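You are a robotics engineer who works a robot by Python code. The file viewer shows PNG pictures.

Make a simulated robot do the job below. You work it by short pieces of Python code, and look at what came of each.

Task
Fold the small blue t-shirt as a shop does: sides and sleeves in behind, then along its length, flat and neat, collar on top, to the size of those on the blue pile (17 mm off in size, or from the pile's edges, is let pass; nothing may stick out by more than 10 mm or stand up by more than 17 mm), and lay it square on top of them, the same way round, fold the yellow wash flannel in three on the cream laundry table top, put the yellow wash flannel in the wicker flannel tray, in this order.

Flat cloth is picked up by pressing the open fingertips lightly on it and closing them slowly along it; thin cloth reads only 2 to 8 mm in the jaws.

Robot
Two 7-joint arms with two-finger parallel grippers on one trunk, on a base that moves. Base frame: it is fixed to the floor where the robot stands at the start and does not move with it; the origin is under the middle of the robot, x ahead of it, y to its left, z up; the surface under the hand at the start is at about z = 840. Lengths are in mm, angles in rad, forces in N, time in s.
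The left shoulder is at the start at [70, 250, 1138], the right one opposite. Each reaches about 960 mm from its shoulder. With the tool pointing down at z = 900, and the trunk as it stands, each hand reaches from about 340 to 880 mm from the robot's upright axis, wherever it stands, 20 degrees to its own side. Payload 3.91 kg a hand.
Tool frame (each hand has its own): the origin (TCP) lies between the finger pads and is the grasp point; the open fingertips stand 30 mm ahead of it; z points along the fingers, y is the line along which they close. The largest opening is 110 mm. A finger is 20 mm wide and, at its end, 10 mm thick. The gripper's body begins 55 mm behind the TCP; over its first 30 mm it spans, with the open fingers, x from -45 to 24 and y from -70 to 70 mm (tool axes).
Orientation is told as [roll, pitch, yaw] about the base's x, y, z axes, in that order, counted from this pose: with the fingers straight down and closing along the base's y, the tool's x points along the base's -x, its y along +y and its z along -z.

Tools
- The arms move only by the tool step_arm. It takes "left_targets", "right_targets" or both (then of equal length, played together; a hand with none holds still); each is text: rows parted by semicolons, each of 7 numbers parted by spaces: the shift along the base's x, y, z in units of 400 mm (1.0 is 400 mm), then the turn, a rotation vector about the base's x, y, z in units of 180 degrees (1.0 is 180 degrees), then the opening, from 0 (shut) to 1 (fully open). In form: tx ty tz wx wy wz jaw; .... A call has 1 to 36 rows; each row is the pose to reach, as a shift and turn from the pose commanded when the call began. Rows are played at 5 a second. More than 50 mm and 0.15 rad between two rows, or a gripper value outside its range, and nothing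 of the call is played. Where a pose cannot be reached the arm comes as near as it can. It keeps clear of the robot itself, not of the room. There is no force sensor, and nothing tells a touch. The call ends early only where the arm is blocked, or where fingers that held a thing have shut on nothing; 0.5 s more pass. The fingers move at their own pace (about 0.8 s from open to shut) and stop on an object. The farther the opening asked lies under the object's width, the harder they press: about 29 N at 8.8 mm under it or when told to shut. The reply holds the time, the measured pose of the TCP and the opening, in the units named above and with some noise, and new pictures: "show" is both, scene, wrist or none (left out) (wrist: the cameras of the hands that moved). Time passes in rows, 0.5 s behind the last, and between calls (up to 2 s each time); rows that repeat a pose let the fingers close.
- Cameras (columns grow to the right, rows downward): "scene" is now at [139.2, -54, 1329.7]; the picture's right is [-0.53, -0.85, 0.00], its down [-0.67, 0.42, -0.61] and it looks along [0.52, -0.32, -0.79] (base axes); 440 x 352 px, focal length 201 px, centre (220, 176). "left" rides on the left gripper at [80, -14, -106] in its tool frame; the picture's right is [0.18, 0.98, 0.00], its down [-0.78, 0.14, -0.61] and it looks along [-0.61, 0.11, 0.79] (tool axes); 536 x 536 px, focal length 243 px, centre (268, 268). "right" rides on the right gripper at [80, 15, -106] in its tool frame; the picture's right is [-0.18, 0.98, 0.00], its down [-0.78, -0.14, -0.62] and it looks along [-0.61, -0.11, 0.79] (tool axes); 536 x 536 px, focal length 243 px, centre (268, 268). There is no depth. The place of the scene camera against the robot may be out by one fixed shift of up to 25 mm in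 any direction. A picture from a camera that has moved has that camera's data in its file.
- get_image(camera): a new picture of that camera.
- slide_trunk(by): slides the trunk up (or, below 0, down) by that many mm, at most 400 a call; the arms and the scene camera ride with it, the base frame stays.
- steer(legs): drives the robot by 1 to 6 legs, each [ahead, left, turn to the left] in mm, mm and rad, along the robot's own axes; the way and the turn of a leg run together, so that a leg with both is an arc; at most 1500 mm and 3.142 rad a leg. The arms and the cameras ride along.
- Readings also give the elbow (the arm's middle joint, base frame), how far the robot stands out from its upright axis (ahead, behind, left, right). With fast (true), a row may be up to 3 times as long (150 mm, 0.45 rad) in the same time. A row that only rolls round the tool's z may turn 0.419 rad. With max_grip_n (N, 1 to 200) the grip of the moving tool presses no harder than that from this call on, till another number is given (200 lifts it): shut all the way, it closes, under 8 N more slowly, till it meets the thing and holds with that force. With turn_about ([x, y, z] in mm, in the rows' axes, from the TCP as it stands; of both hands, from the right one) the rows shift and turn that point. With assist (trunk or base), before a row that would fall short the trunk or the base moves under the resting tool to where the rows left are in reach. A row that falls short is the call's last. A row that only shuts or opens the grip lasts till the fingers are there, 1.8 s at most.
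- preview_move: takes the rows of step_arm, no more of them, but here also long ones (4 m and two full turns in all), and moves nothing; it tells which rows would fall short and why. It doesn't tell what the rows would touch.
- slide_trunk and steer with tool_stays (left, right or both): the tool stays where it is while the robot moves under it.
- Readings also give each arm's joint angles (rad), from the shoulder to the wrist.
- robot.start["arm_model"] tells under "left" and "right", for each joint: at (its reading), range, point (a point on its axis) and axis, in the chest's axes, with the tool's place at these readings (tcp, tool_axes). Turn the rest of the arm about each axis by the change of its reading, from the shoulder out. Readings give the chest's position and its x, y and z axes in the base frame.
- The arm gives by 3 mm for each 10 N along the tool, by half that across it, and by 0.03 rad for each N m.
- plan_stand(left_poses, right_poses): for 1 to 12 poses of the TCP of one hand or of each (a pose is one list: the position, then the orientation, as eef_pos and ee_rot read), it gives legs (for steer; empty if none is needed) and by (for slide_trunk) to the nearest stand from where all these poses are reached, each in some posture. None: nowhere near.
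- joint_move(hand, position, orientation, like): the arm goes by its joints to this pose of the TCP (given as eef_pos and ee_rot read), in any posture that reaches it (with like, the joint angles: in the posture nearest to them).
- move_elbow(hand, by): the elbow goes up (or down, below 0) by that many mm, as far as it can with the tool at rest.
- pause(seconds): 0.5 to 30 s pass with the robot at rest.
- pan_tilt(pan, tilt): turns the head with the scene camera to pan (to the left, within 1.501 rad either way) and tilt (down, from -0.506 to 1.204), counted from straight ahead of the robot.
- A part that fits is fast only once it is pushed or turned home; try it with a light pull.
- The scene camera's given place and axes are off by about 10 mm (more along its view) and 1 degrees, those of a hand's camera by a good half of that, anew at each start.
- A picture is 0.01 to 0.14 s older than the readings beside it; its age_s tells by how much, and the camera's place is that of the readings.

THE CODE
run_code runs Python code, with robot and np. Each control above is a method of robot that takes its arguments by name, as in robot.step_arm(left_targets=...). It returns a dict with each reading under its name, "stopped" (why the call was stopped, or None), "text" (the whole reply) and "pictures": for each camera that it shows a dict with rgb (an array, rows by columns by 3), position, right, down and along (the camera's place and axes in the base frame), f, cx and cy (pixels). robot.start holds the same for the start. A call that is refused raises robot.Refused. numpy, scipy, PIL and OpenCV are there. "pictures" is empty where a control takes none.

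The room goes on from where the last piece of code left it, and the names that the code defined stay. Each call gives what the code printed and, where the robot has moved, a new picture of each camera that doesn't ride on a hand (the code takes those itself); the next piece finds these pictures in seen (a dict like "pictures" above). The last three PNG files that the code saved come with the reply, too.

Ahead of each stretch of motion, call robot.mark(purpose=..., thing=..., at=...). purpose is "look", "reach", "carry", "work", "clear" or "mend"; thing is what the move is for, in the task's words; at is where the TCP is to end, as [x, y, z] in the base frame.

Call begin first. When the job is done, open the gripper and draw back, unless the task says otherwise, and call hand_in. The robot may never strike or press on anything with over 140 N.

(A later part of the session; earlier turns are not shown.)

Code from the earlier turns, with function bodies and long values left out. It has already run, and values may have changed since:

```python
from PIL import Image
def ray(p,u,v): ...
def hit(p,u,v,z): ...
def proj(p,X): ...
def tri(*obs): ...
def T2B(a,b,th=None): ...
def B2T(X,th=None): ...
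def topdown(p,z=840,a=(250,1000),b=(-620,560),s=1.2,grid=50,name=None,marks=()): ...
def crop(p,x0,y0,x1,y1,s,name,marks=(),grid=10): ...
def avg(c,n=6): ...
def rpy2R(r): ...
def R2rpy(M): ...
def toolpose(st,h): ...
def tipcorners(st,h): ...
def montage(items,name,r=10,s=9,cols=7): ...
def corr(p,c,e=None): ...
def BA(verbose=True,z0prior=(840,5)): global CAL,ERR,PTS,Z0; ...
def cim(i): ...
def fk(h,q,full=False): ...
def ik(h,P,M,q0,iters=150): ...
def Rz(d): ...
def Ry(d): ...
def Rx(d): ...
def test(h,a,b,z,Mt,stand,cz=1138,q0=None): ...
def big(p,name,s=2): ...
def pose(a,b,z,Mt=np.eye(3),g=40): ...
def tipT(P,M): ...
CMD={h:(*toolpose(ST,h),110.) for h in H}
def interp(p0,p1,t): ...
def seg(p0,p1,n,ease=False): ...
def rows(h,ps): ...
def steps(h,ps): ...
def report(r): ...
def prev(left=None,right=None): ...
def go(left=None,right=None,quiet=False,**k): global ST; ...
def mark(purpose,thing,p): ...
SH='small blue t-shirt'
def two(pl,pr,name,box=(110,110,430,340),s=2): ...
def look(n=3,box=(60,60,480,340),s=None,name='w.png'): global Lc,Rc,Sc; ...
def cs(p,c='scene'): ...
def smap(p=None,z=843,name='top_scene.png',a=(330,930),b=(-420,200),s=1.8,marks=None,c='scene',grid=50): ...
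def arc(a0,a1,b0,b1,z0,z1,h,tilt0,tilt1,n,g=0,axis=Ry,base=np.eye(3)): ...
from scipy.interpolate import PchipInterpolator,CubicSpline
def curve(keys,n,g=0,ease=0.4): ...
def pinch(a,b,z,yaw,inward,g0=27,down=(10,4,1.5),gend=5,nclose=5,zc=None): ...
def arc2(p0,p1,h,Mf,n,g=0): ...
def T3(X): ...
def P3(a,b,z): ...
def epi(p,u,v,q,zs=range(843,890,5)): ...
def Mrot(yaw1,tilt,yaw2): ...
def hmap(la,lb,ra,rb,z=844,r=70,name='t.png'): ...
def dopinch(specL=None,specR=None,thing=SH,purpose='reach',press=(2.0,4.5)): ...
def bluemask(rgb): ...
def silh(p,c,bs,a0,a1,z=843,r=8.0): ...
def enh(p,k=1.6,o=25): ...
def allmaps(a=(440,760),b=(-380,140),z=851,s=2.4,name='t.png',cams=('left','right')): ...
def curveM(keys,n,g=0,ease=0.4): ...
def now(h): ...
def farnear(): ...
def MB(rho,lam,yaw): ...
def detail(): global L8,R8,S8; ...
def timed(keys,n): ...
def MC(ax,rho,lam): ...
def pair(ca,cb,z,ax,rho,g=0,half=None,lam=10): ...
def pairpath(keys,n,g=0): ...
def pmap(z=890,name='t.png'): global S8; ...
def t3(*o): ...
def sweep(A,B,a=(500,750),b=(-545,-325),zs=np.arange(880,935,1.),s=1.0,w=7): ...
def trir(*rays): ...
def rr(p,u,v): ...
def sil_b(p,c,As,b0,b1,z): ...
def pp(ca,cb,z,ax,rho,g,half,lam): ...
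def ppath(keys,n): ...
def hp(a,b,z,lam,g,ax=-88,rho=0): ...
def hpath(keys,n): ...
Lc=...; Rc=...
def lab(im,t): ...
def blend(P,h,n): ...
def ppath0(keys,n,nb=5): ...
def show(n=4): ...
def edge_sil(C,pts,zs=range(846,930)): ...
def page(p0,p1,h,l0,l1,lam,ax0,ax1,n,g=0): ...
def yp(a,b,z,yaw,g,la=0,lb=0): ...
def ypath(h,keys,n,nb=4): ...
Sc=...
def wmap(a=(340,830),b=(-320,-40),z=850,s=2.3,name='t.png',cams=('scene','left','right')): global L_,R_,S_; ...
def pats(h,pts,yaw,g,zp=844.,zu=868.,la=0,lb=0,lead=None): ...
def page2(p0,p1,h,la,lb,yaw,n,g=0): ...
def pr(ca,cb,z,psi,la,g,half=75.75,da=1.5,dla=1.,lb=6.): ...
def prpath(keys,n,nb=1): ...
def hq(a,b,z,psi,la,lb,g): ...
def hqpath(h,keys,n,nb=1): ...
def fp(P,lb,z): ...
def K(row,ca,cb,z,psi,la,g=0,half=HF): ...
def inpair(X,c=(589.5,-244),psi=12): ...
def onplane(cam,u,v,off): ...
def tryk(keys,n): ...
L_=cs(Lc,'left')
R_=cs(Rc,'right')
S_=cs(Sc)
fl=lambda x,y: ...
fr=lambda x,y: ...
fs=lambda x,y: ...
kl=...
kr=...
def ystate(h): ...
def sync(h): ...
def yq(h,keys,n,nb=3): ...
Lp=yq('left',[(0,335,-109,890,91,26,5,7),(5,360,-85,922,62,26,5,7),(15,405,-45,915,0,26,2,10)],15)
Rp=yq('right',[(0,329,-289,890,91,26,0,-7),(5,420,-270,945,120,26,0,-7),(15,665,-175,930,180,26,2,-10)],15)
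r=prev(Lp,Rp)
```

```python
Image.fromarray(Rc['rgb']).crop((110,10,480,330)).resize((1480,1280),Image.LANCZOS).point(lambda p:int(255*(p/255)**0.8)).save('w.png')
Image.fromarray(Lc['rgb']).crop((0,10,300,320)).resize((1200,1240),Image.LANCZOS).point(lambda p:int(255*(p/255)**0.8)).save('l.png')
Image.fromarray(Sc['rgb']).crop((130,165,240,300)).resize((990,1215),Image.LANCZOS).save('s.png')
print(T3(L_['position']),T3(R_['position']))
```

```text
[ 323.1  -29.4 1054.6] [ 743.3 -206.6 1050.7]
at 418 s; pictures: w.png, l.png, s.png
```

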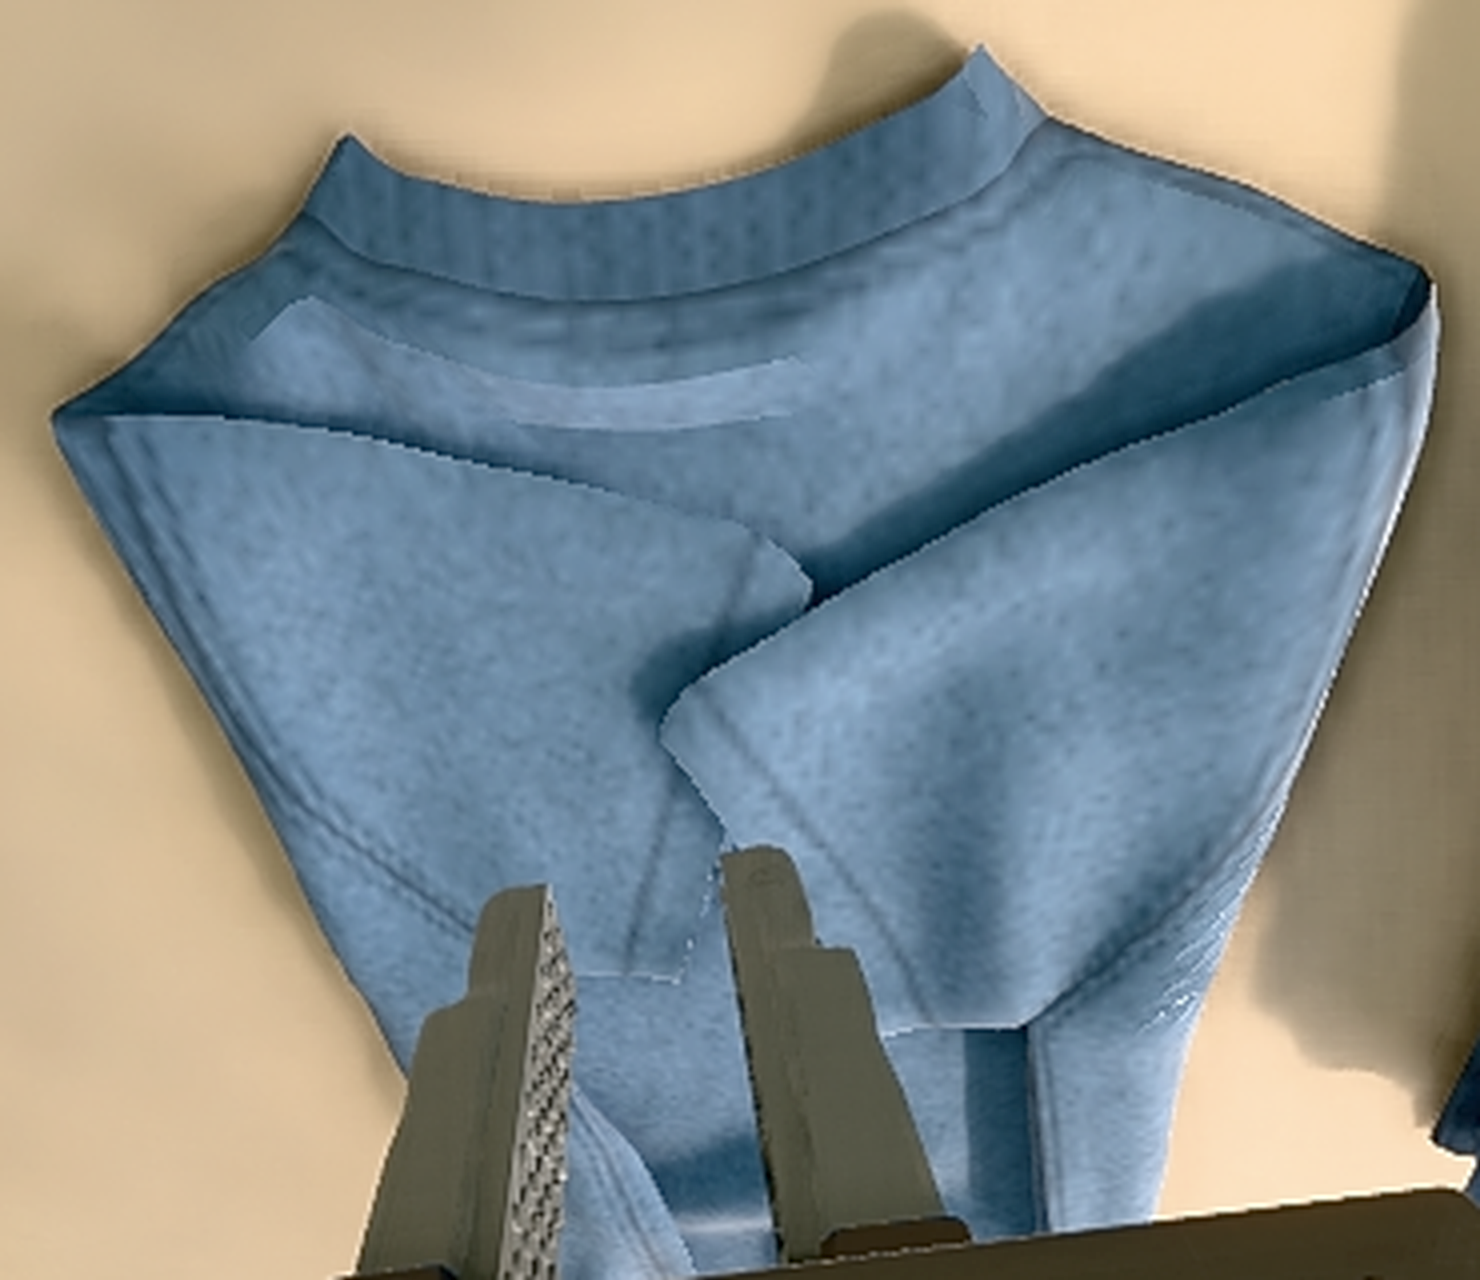

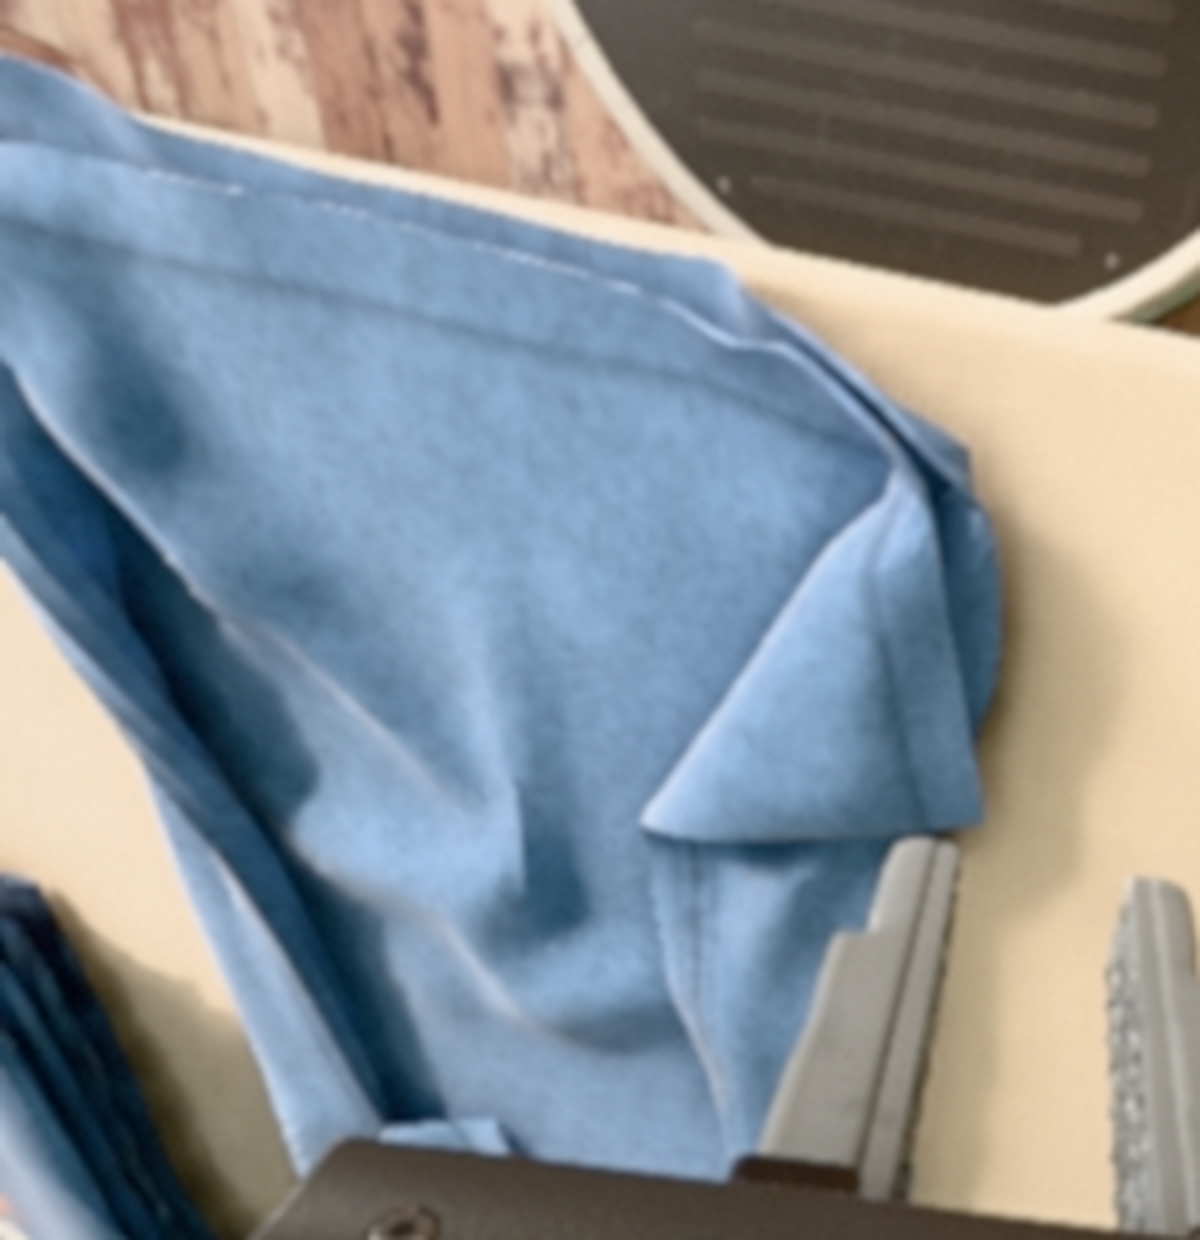

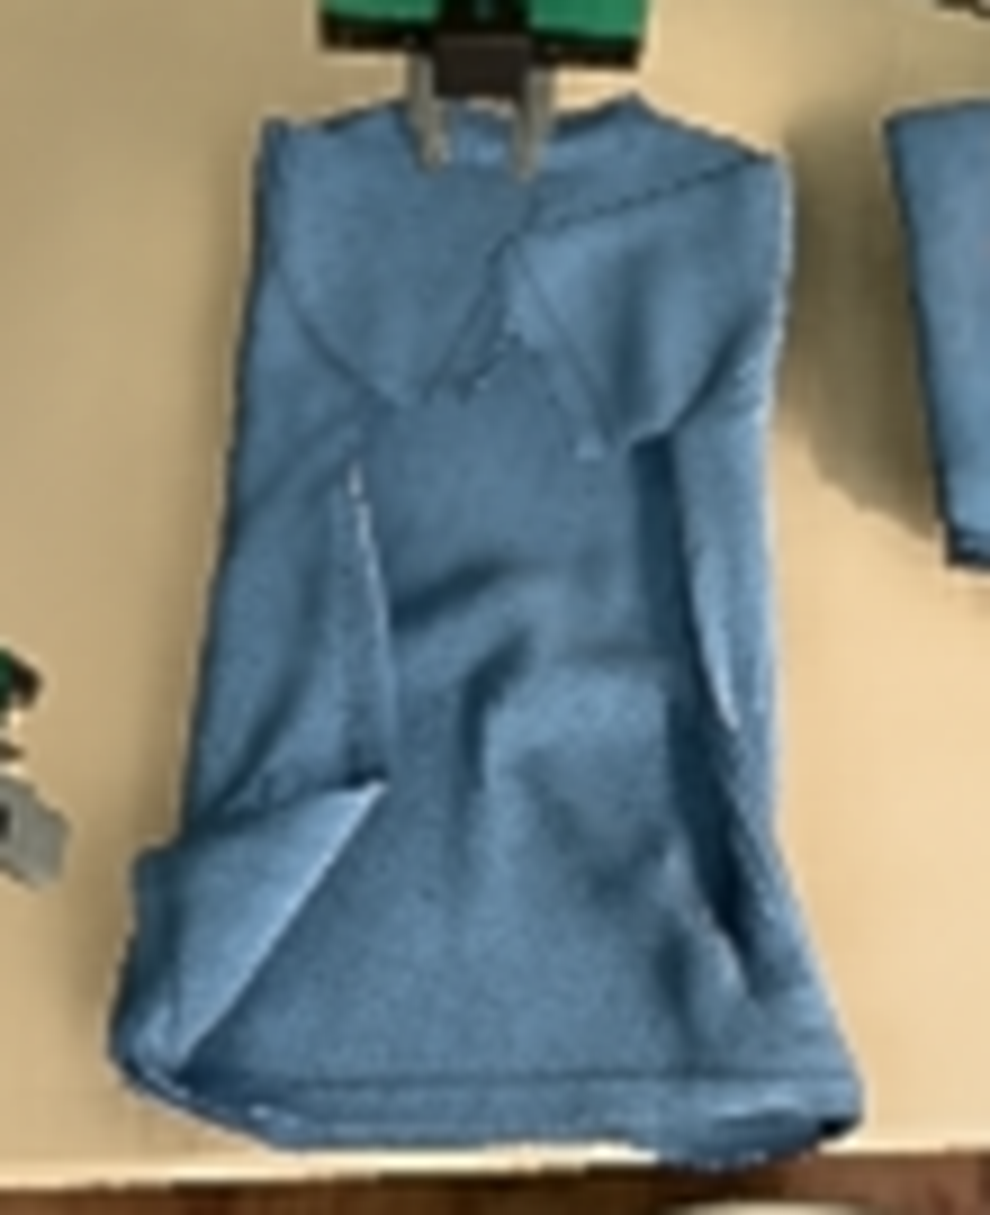

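```python
fr=lambda x,y:(110+x/4,10+y/4);fl=lambda x,y:(x/4,10+y/4);fs=lambda x,y:(130+x/9,165+y/9)
T={}
def tt(n,*o): X,e=t3(*o);T[n]=X;print(n,X,e)
tt('shL',(R_,*fr(52,415)),(S_,*fs(268,120)))
tt('shR',(R_,*fr(1428,275)),(S_,*fs(783,155)))
tt('neckR',(R_,*fr(980,45)),(S_,*fs(632,93)))
tt('RcuffTop',(R_,*fr(662,725)),(S_,*fs(500,258)))
tt('LcuffLow',(R_,*fr(680,982)),(S_,*fs(468,397)))
tt('RcuffLow',(L_,*fl(512,1150)),(S_,*fs(580,458)))
tt('Rarmpit',(R_,*fr(1030,1026)),(S_,*fs(672,432)))
tt('Rarmpit2',(R_,*fr(1030,1026)),(L_,*fl(382,1132)))
tt('earcorner',(L_,*fl(982,823)),(S_,*fs(138,858)))
tt('eartip',(L_,*fl(643,822)),(S_,*fs(386,785)))
tt('earbase',(L_,*fl(900,465)),(S_,*fs(175,1075)))
tt('hemLfold',(L_,*fl(968,450)),(S_,*fs(120,1075)))
for n,p in dict(neckL=(348,135),LcuffTop=(812,582),LcuffMid=(722,835),RcuffMid=(760,880),RcuffLow=(885,1035),Lside1=(280,830),Lside2=(405,1078),Rside1=(1290,790),Rside2=(1200,1020),Rside3=(1160,1220)).items():
    print(n,[T3(hit(R_,*fr(*p),z)).round(0)[:2] for z in (848,856,864)])
for n,p in dict(r1=(690,600),r2=(737,722),r3=(760,850),r4=(757,990),hemR=(860,1120),hemR2=(750,1168),hemM=(600,1146),hemL=(280,1146)).items():
    print(n,[T3(hit(S_,*fs(*p),z)).round(0)[:2] for z in (848,865,880)])
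for n,p in dict(r1=(380,1110),r2=(240,900),r3=(130,730),r4=(0,520)).items():
    print('L',n,[T3(hit(L_,*fl(*p),z)).round(0)[:2] for z in (848,865,880)])
```

```text
shL [735.7 -62.8 856.3] [1.8, 1.8]
shR [ 715.1 -293.9  845.8] [0.9, 0.9]
neckR [ 753.3 -226.4  845.2] [0.5, 0.5]
RcuffTop [ 661.2 -168.9  852.7] [3.7, 3.7]
LcuffLow [ 593.9 -161.8  855.3] [3.0, 3.0]
RcuffLow [ 572.3 -207.5  849.4] [4.7, 4.7]
Rarmpit [ 574.8 -245.7  855.7] [1.5, 1.5]
Rarmpit2 [ 575.9 -244.3  857.7] [0.5, 0.5]
earcorner [419.1 -66.2 856.2] [0.4, 0.4]
eartip [ 441.5 -148.2  854.7] [0.2, 0.2]
earbase [352.5 -90.8 857.3] [0.3, 0.3]
hemLfold [348.9 -76.3 867. ] [2.2, 2.2]
neckL [array([ 762., -130.]), array([ 762., -133.]), array([ 761., -136.])]
LcuffTop [array([ 684., -198.]), array([ 686., -198.]), array([ 689., -199.])]
LcuffMid [array([ 631., -174.]), array([ 635., -175.]), array([ 640., -176.])]
RcuffMid [array([ 618., -181.]), array([ 623., -182.]), array([ 628., -183.])]
RcuffLow [array([ 567., -209.]), array([ 574., -209.]), array([ 580., -209.])]
Lside1 [array([643., -62.]), array([647., -67.]), array([651., -73.])]
Lside2 [array([556., -65.]), array([563., -70.]), array([571., -76.])]
Rside1 [array([ 630., -292.]), array([ 634., -288.]), array([ 639., -285.])]
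Rside2 [array([ 568., -285.]), array([ 575., -282.]), array([ 582., -279.])]
Rside3 [array([ 490., -287.]), array([ 500., -284.]), array([ 510., -281.])]
r1 [array([ 509., -254.]), array([ 502., -255.]), array([ 496., -256.])]
r2 [array([ 462., -272.]), array([ 457., -272.]), array([ 452., -272.])]
r3 [array([ 417., -279.]), array([ 413., -280.]), array([ 409., -280.])]
r4 [array([ 373., -278.]), array([ 370., -278.]), array([ 367., -278.])]
hemR [array([ 334., -310.]), array([ 331., -310.]), array([ 329., -309.])]
hemR2 [array([ 321., -275.]), array([ 319., -275.]), array([ 318., -275.])]
hemM [array([ 329., -227.]), array([ 327., -228.]), array([ 325., -230.])]
hemL [array([ 332., -125.]), array([ 330., -129.]), array([ 328., -133.])]
L r1 [array([ 578., -254.]), array([ 557., -235.]), array([ 538., -219.])]
L r2 [array([ 504., -278.]), array([ 489., -258.]), array([ 476., -240.])]
L r3 [array([ 457., -293.]), array([ 446., -271.]), array([ 436., -252.])]
L r4 [array([ 410., -305.]), array([ 403., -283.]), array([ 397., -263.])]
at 418 s; pictures: none, as the robot has not moved
```

```python
for p in [(960,825),(900,835),(800,840),(700,838)]: print(p,[T3(hit(L_,*fl(*p),z)).round(0)[:2] for z in (854,860)])
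Lp=yq('left',[(0,405,-45,915,0,26,2,10),(7,415,-70,905,52,24,1,5),(14,421,-87,872,103,24,0,0)],14,nb=1)
Rp=yq('right',[(0,665,-175,930,180,26,2,-10),(7,630,-188,905,195,24,1,-5),(14,607,-197.5,868,208,24,0,0)],14,nb=1)
r=prev(Lp,Rp)
if 'every row' in r['text']:
    mark('mend',SH,Rp[-1]);go(Lp,Rp);show(6)
    L_=cs(Lc,'left');R_=cs(Rc,'right')
    def fm(h,g=24):
        p,M,_=CMD[h];c=tipT(p,M);y=np.r_[B2T(M[:,1]*100+np.zeros(3))[:2]-B2T(np.zeros(3))[:2]]/100;x=np.array([-y[1],y[0]])
        c=c[:2]+[-1.5,1.3]
        return [tuple(c+s*(g/2+t)*y+w*x) for s in (1,-1) for t in (0,10) for w in (-10,10)]
    Image.fromarray(np.hstack([topdown(L_,z=856,a=(340,480),b=(-170,-30),s=5,grid=20,marks=fm('left')),topdown(R_,z=851,a=(550,690),b=(-270,-130),s=5,grid=20,marks=fm('right'))])).save('t.png')
```

```text
(960, 825) [array([422., -72.]), array([419., -70.])]
(900, 835) [array([428., -85.]), array([425., -84.])]
(800, 840) [array([ 436., -109.]), array([ 432., -107.])]
(700, 838) [array([ 442., -134.]), array([ 438., -131.])]
left 14 [6.67 0.13]
right 14 [6.684 0.041]
every row is in reach
left tip [419.8 -85.8 873.7] cmd [421. -87. 872.] roterr [-0.1  0.2  0.4] gap 25.9 q [ 1.16  0.84 -1.89  2.29 -2.21  1.32  0.23]
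right tip [ 605.1 -195.8  868.9] cmd [ 607.  -197.5  868. ] roterr [-0.1  0.5  0.1] gap 24.1 q [ 1.07  0.14 -1.52  1.47 -2.06  1.5   0.86]
t 421.4 stopped None chest [-34.6, -282.7, 1319.1]
at 421 s; pictures: scene, w.png, t.png
```

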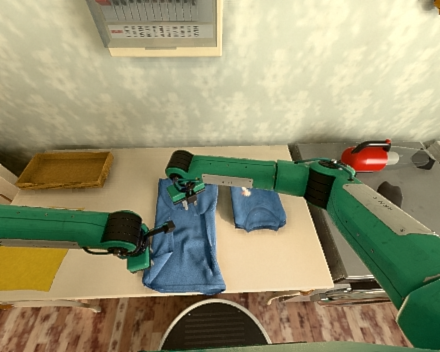

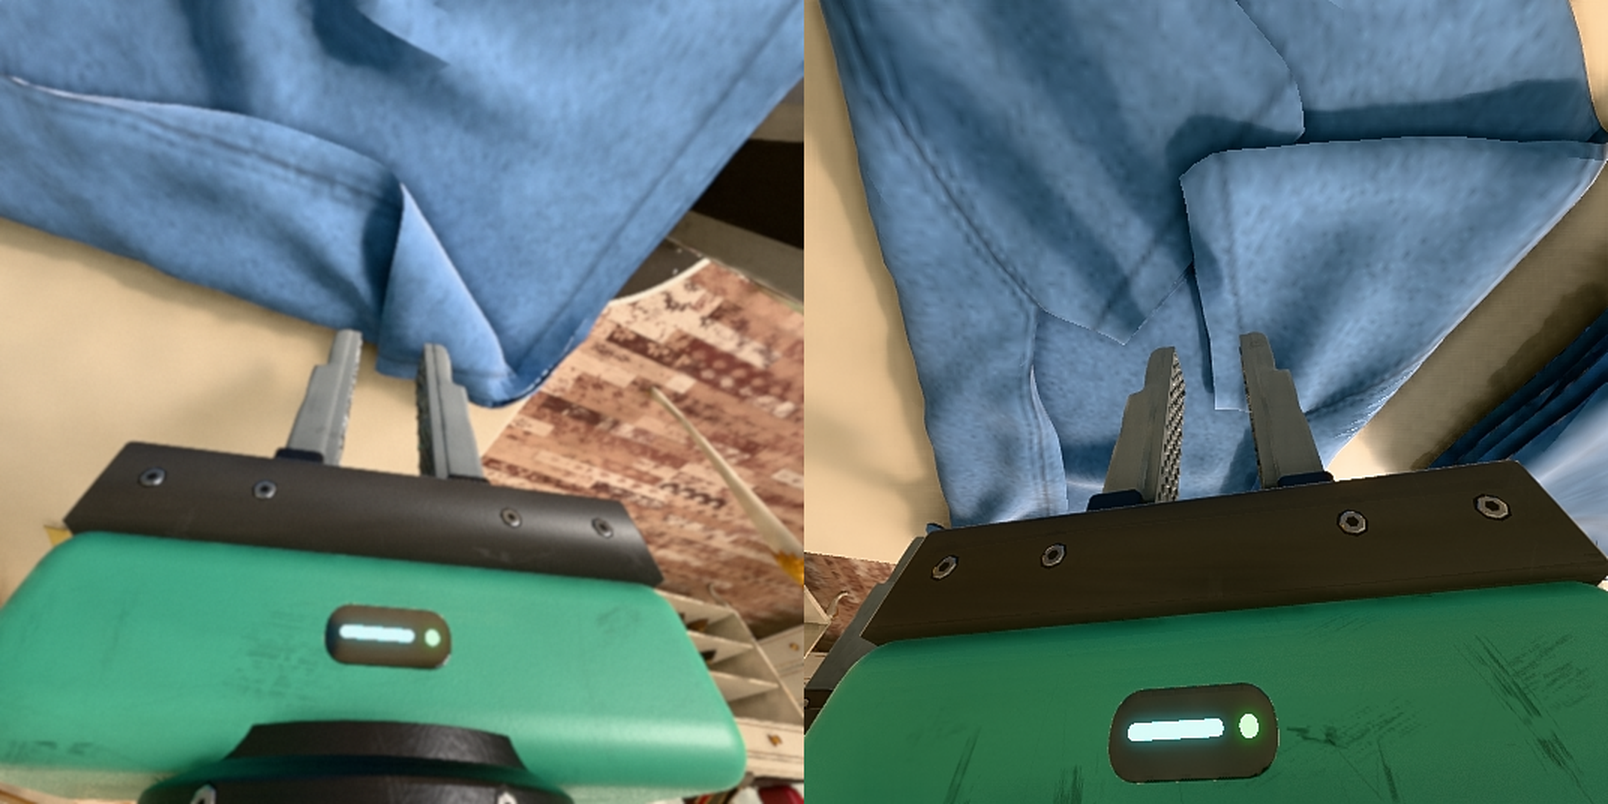

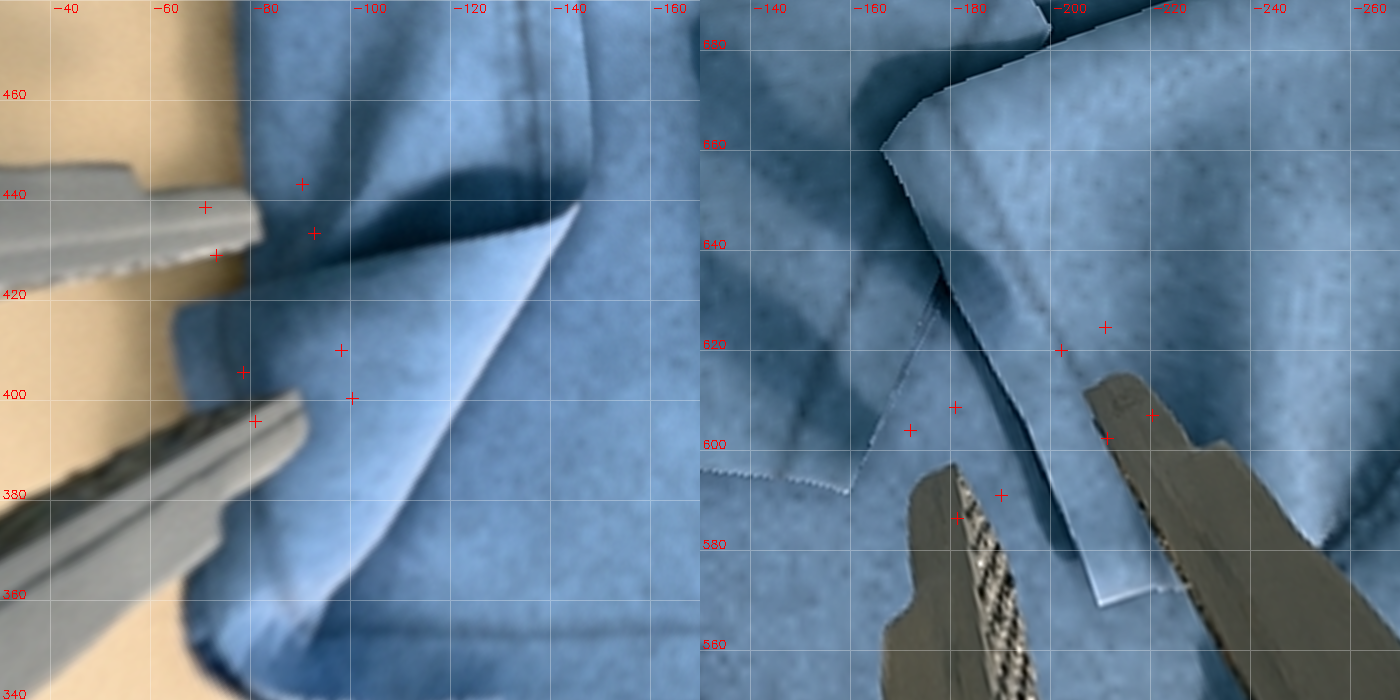

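```python
r=dopinch(dict(a=417.5,b=-79,z=847.3,yaw=103,inward=193,g0=25,down=(14,6,2)),dict(a=610,b=-203,z=845,yaw=208,inward=-62,g0=24,down=(14,6,2)),purpose='mend')
l0=sync('left');r0=sync('right')
Lp=yq('left',[(0,*l0,103,0,0,0),(4,l0[0]-6,l0[1]-9,882,115,0,0,0)],4,nb=1)
Rp=yq('right',[(0,*r0,208,0,0,0),(4,r0[0]+2,r0[1]-12,885,205,0,0,-4)],4,nb=1)
go(Lp,Rp);show(6)
```

```text
left tip [415.7 -77.3 849.2] cmd [417.5 -79.  847.3] roterr [-0.1  0.3  0.4] gap 22.9 q [ 1.13  0.85 -1.93  2.26 -2.26  1.27  0.22]
right tip [ 608.6 -201.5  847.9] cmd [ 610. -203.  845.] roterr [-0.1  0.4  0.1] gap 24.1 q [ 1.05  0.15 -1.54  1.44 -2.08  1.46  0.84]
t 422.6 stopped None chest [-34.9, -282.4, 1318.3]
left pressed by 1.9
right pressed by 2.9
left tip [406.  -79.6 848.2] cmd [407.8 -81.2 845.5] roterr [-0.1  0.1  0.4] gap 2.2 q [ 1.12  0.85 -1.93  2.27 -2.29  1.28  0.24]
right tip [ 613.2 -209.7  848. ] cmd [ 614.5 -211.4  845. ] roterr [-0.1  0.2  0.1] gap 2.9 q [ 1.05  0.17 -1.54  1.45 -2.07  1.46  0.83]
t 424.4 stopped None chest [-35.0, -282.2, 1318.2]
left tip [400.4 -88.1 883.5] cmd [401.8 -90.2 882. ] roterr [-0.   0.3 -0. ] gap 2.2 q [ 1.12  0.85 -1.85  2.35 -2.23  1.37  0.46]
right tip [ 615.6 -222.3  886.9] cmd [ 616.5 -223.4  885. ] roterr [ 0.  -0.   0.4] gap 2.9 q [ 1.07  0.24 -1.48  1.56 -2.04  1.46  0.88]
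t 425.8 stopped None chest [-34.4, -282.7, 1318.2]
at 426 s; pictures: scene, w.png
```

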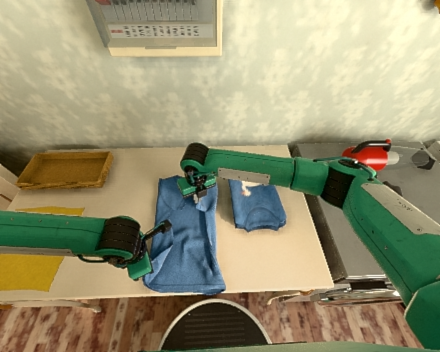

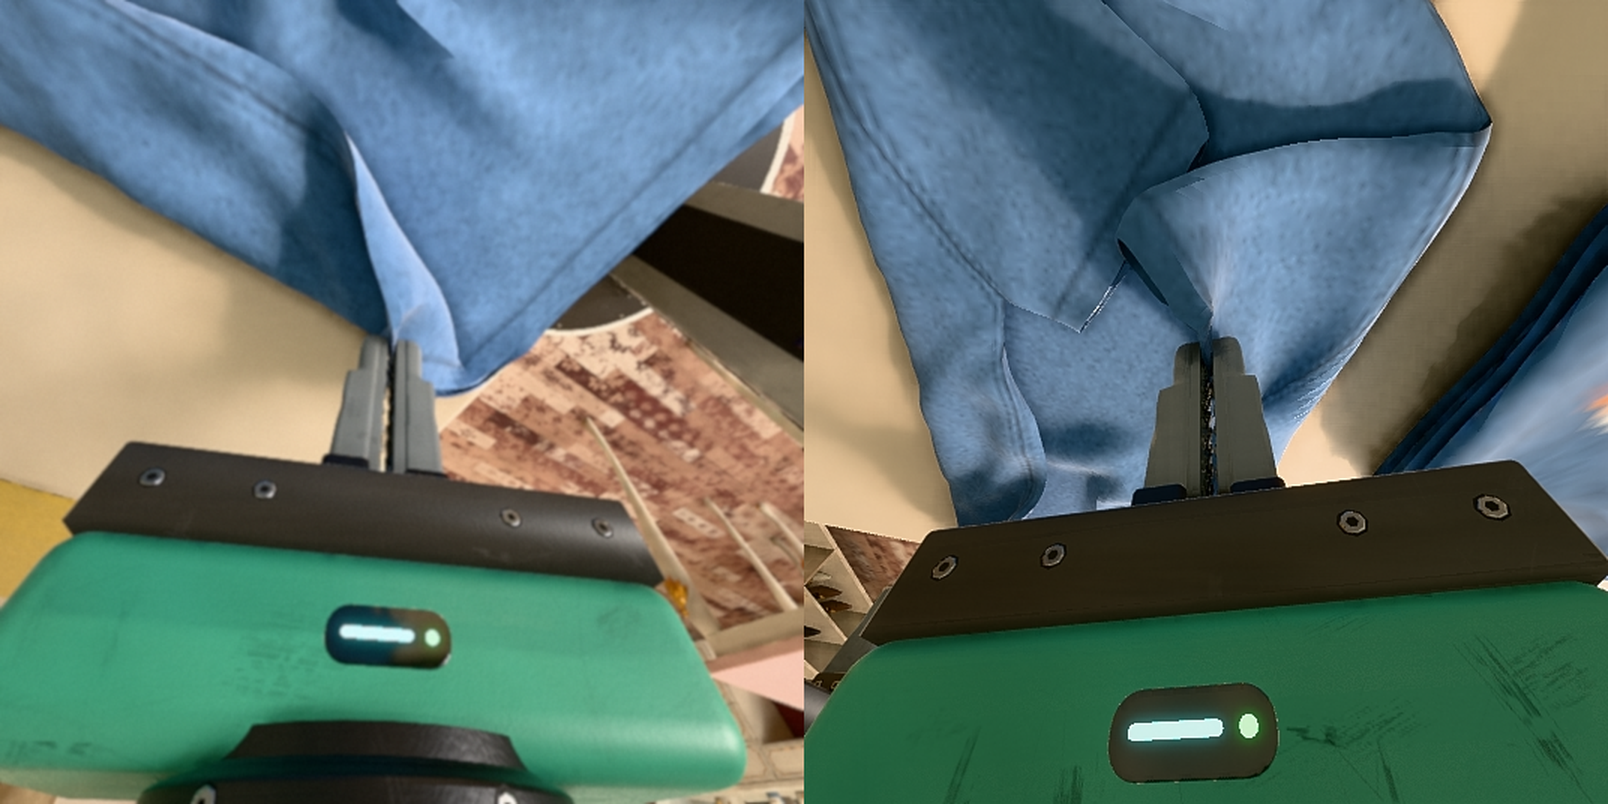

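```python
l0=sync('left');r0=sync('right')
Lp=yq('left',[(0,*l0,115,0,0,0),(4,378,-112,893,140,0,0,-3),(8,356,-134,878,165,0,0,-10),(11,348,-140,857,178,0,0,-15)],11,nb=1)
Rp=yq('right',[(0,*r0,205,0,0,-4),(5,615,-262,921,200,0,0,-14),(11,612,-310,922,195,0,0,-24)],11,nb=1)
r=prev(Lp,Rp)
if 'every row' in r['text']:
    mark('mend',SH,Lp[-1]);go(Lp,Rp);show(6)
    wmap(a=(300,800),b=(-340,-20),z=850,s=1.75)
```

```text
left 11 [10.182  0.116]
right 11 [13.462  0.041]
every row is in reach
left tip [ 346.5 -139.5  858.3] cmd [ 348. -140.  857.] roterr [0.  0.1 0.4] gap 2.2 q [ 0.96  0.5  -1.87  2.28 -2.28  1.76  1.84]
right tip [ 610.2 -309.8  923.7] cmd [ 612. -310.  922.] roterr [0.  0.3 0.3] gap 2.9 q [ 0.95  0.61 -1.28  1.82 -1.9   1.22  0.85]
t 428.8 stopped None chest [-34.9, -283.5, 1318.8]
at 429 s; pictures: scene, w.png, t.png
```

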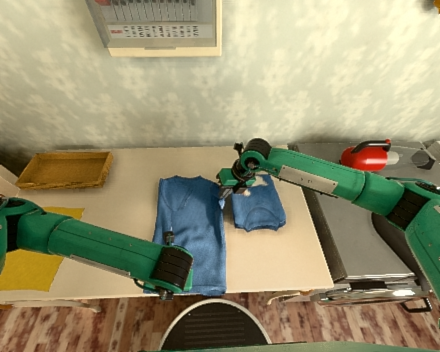

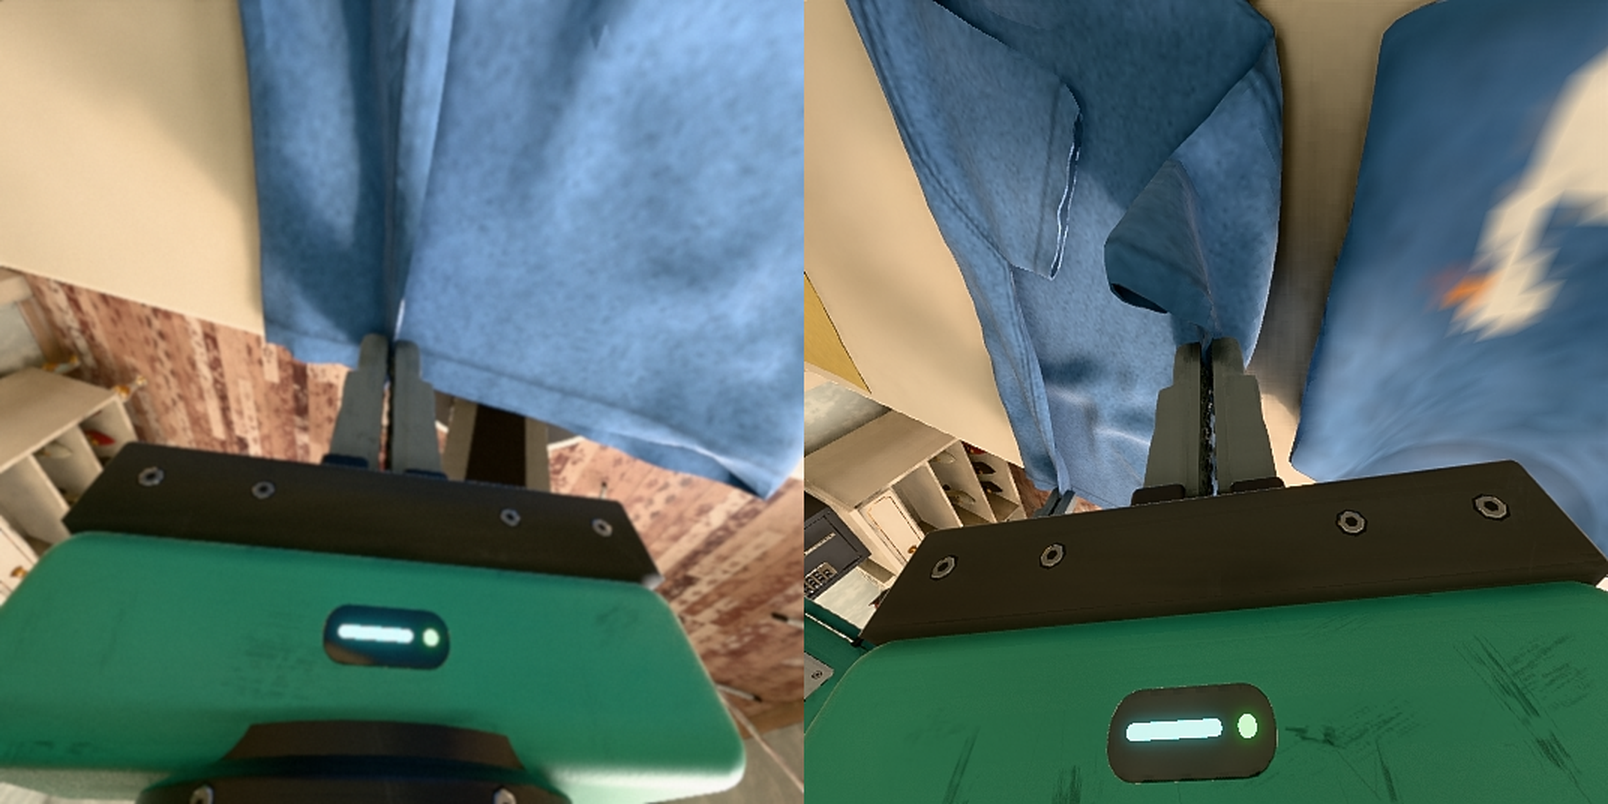

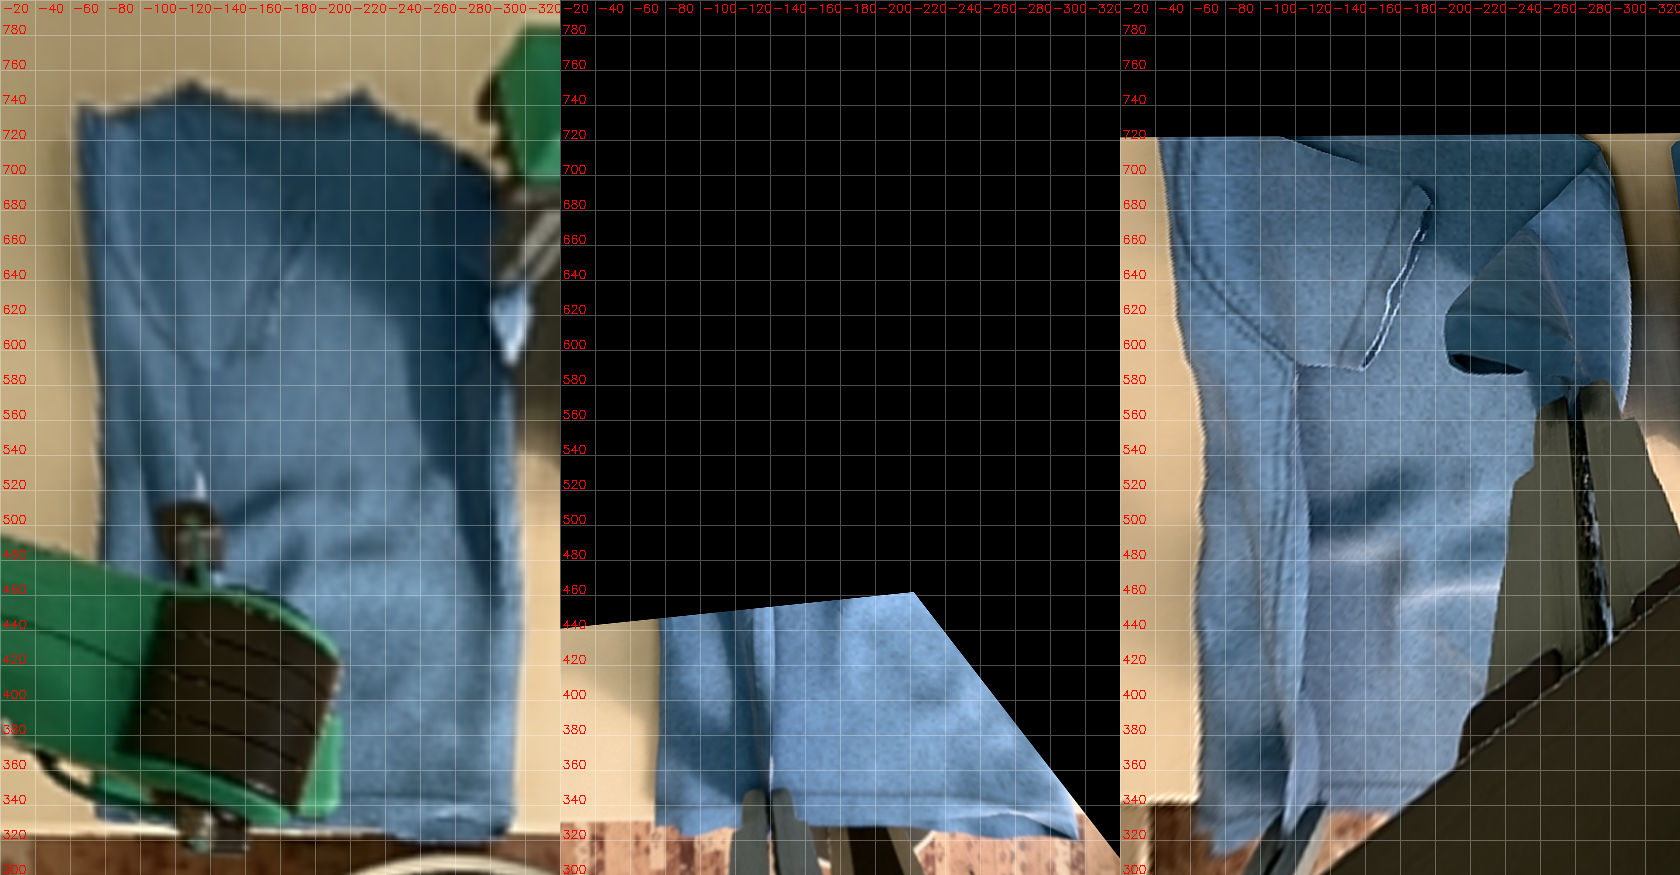

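```python
l0=sync('left')
Lp=yq('left',[(0,*l0,178,0,0,-15),(2,348,-144,855,178,12,0,-15),(4,348,-158,857,178,20,0,-13),(7,362,-170,888,176,24,0,-8),(13,520,-172,915,166,24,0,0),(18,632,-176,890,160,24,0,0),(20,648.5,-177,868,158.6,24,0,0)],20,nb=1)
r=prev(Lp)
if 'every row' in r['text']:
    mark('mend',SH,Lp[-1]);go(Lp);show(6)
    L_=cs(Lc,'left');R_=cs(Rc,'right');S_=cs(Sc)
    Image.fromarray(np.hstack([topdown(S_,z=849,a=(300,780),b=(-340,-40),s=1.8,grid=20),topdown(L_,z=850,a=(540,756),b=(-270,-40),s=4,grid=20,marks=fm('left'))])).save('t.png')
```

```text
left 20 [32.754  0.043]
every row is in reach
left tip [ 647.4 -175.2  868.9] cmd [ 648.5 -177.   868. ] roterr [-0.   0.3  0.1] gap 23.1 q [ 1.18  0.47 -1.63  1.59 -1.93  1.35  0.79]
right tip [ 610.3 -310.1  923.5] cmd [ 612. -310.  922.] roterr [-0.   0.3  0.3] gap 2.9 q [ 0.95  0.61 -1.28  1.82 -1.9   1.22  0.85]
t 434.1 stopped None chest [-34.5, -284.2, 1318.0]
at 434 s; pictures: scene, w.png, t.png
```

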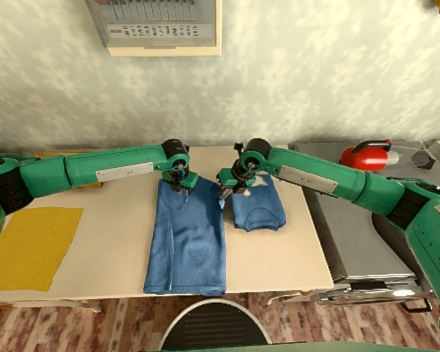

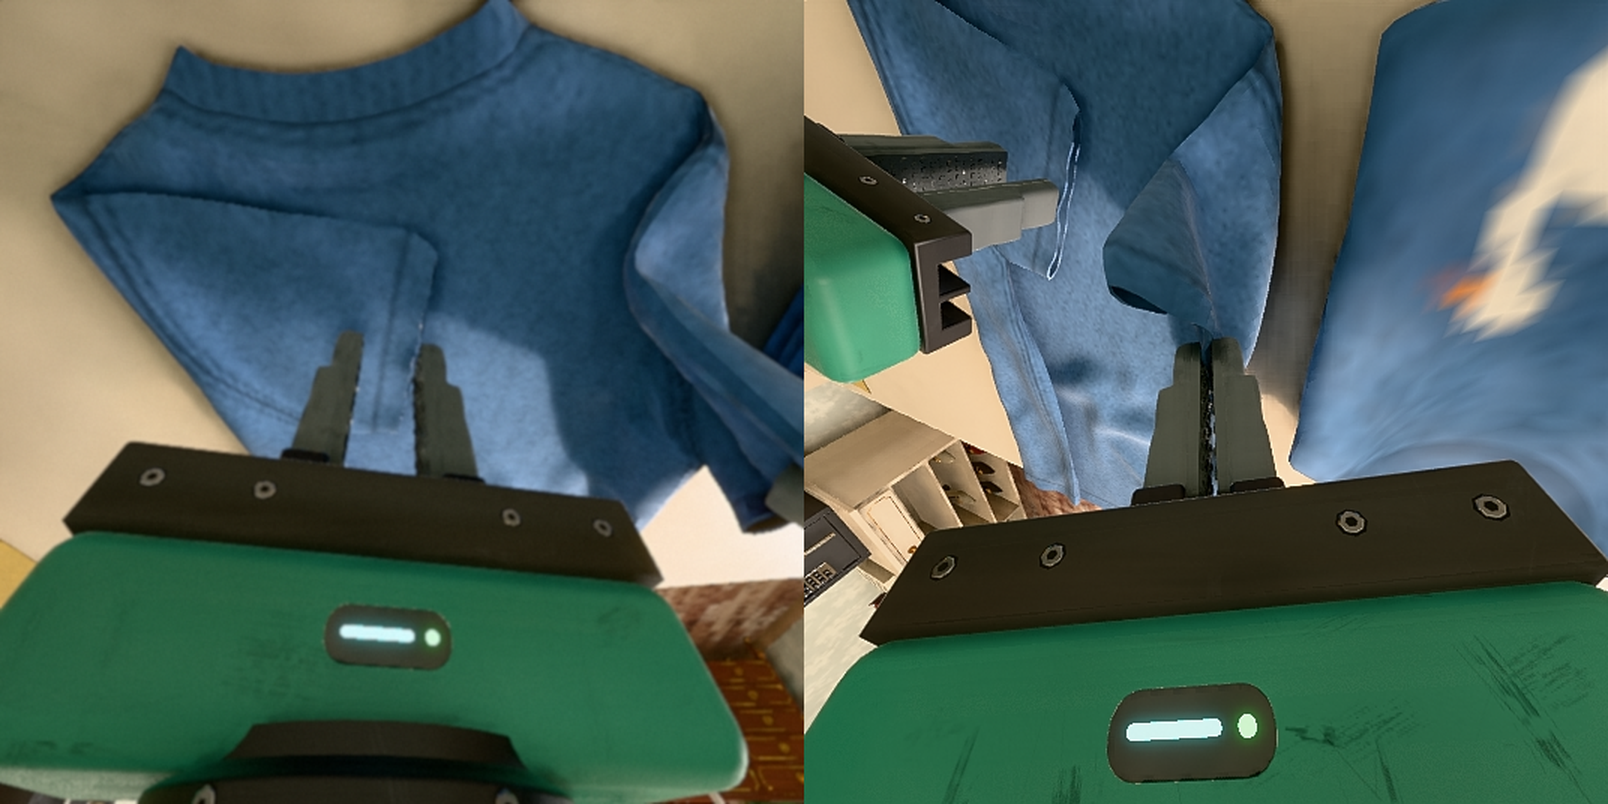

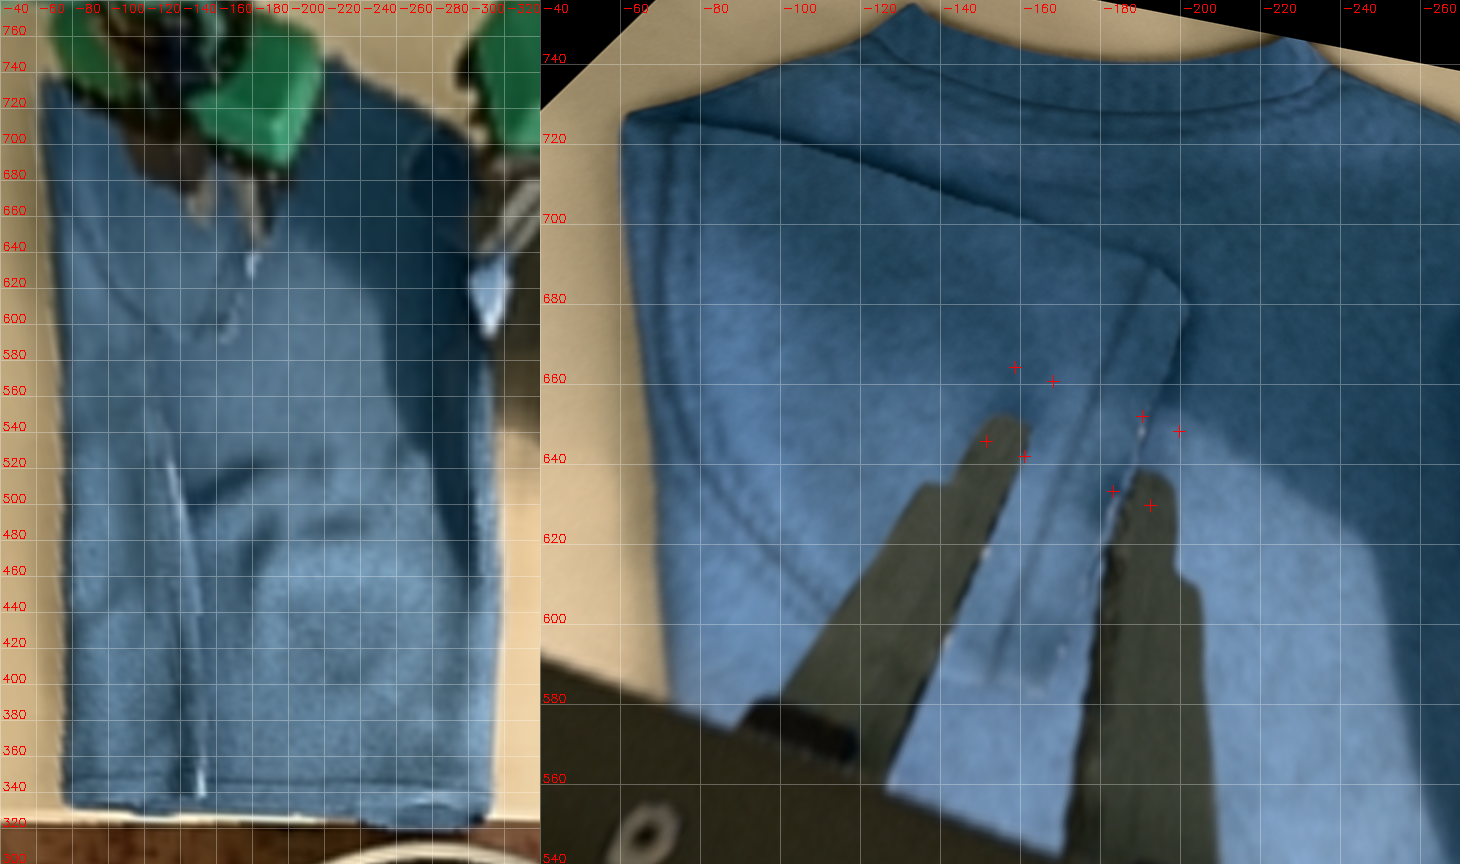

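```python
r=dopinch(dict(a=646.3,b=-182.6,z=845,yaw=158.6,inward=68.6,g0=24,down=(14,6,2)),purpose='mend')
l0=sync('left')
Lp=yq('left',[(0,*l0,158.6,0,0,0),(3,645,-176,872,156,0,0,0),(7,628,-194,888,148,0,0,0),(10,617,-206,882,141,0,0,0)],10,nb=1)
r=prev(Lp)
if 'every row' in r['text']:
    go(Lp);show(6);wmap(a=(520,780),b=(-330,-40),z=848,s=1.9)
```

```text
left tip [ 644.7 -181.   847.5] cmd [ 646.3 -182.6  845. ] roterr [0.1 0.3 0.1] gap 23.1 q [ 1.15  0.44 -1.64  1.56 -1.95  1.33  0.79]
right tip [ 610.  -310.1  923.7] cmd [ 612. -310.  922.] roterr [-0.   0.3  0.3] gap 2.9 q [ 0.95  0.61 -1.28  1.82 -1.9   1.22  0.85]
t 435.3 stopped None chest [-35.0, -284.0, 1318.1]
left pressed by 2.5
left tip [ 648.5 -173.6  847.6] cmd [ 649.8 -173.8  845. ] roterr [-0.2  0.2  0.2] gap 2.5 q [ 1.15  0.46 -1.64  1.56 -1.95  1.32  0.77]
right tip [ 610.2 -310.2  923.6] cmd [ 612. -310.  922.] roterr [-0.   0.3  0.3] gap 2.9 q [ 0.95  0.61 -1.28  1.82 -1.9   1.22  0.85]
t 437.0 stopped None chest [-35.0, -284.2, 1318.0]
left 10 [10.744  0.041]
every row is in reach
left tip [ 615.8 -204.5  883.2] cmd [ 617. -206.  882.] roterr [0.1 0.3 0. ] gap 2.5 q [ 1.21  0.44 -1.66  1.69 -1.93  1.38  0.6 ]
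right tip [ 610.3 -310.1  923.5] cmd [ 612. -310.  922.] roterr [-0.   0.3  0.3] gap 2.9 q [ 0.95  0.61 -1.28  1.82 -1.9   1.22  0.85]
t 439.7 stopped None chest [-34.5, -284.2, 1318.0]
at 440 s; pictures: scene, w.png, t.png
```

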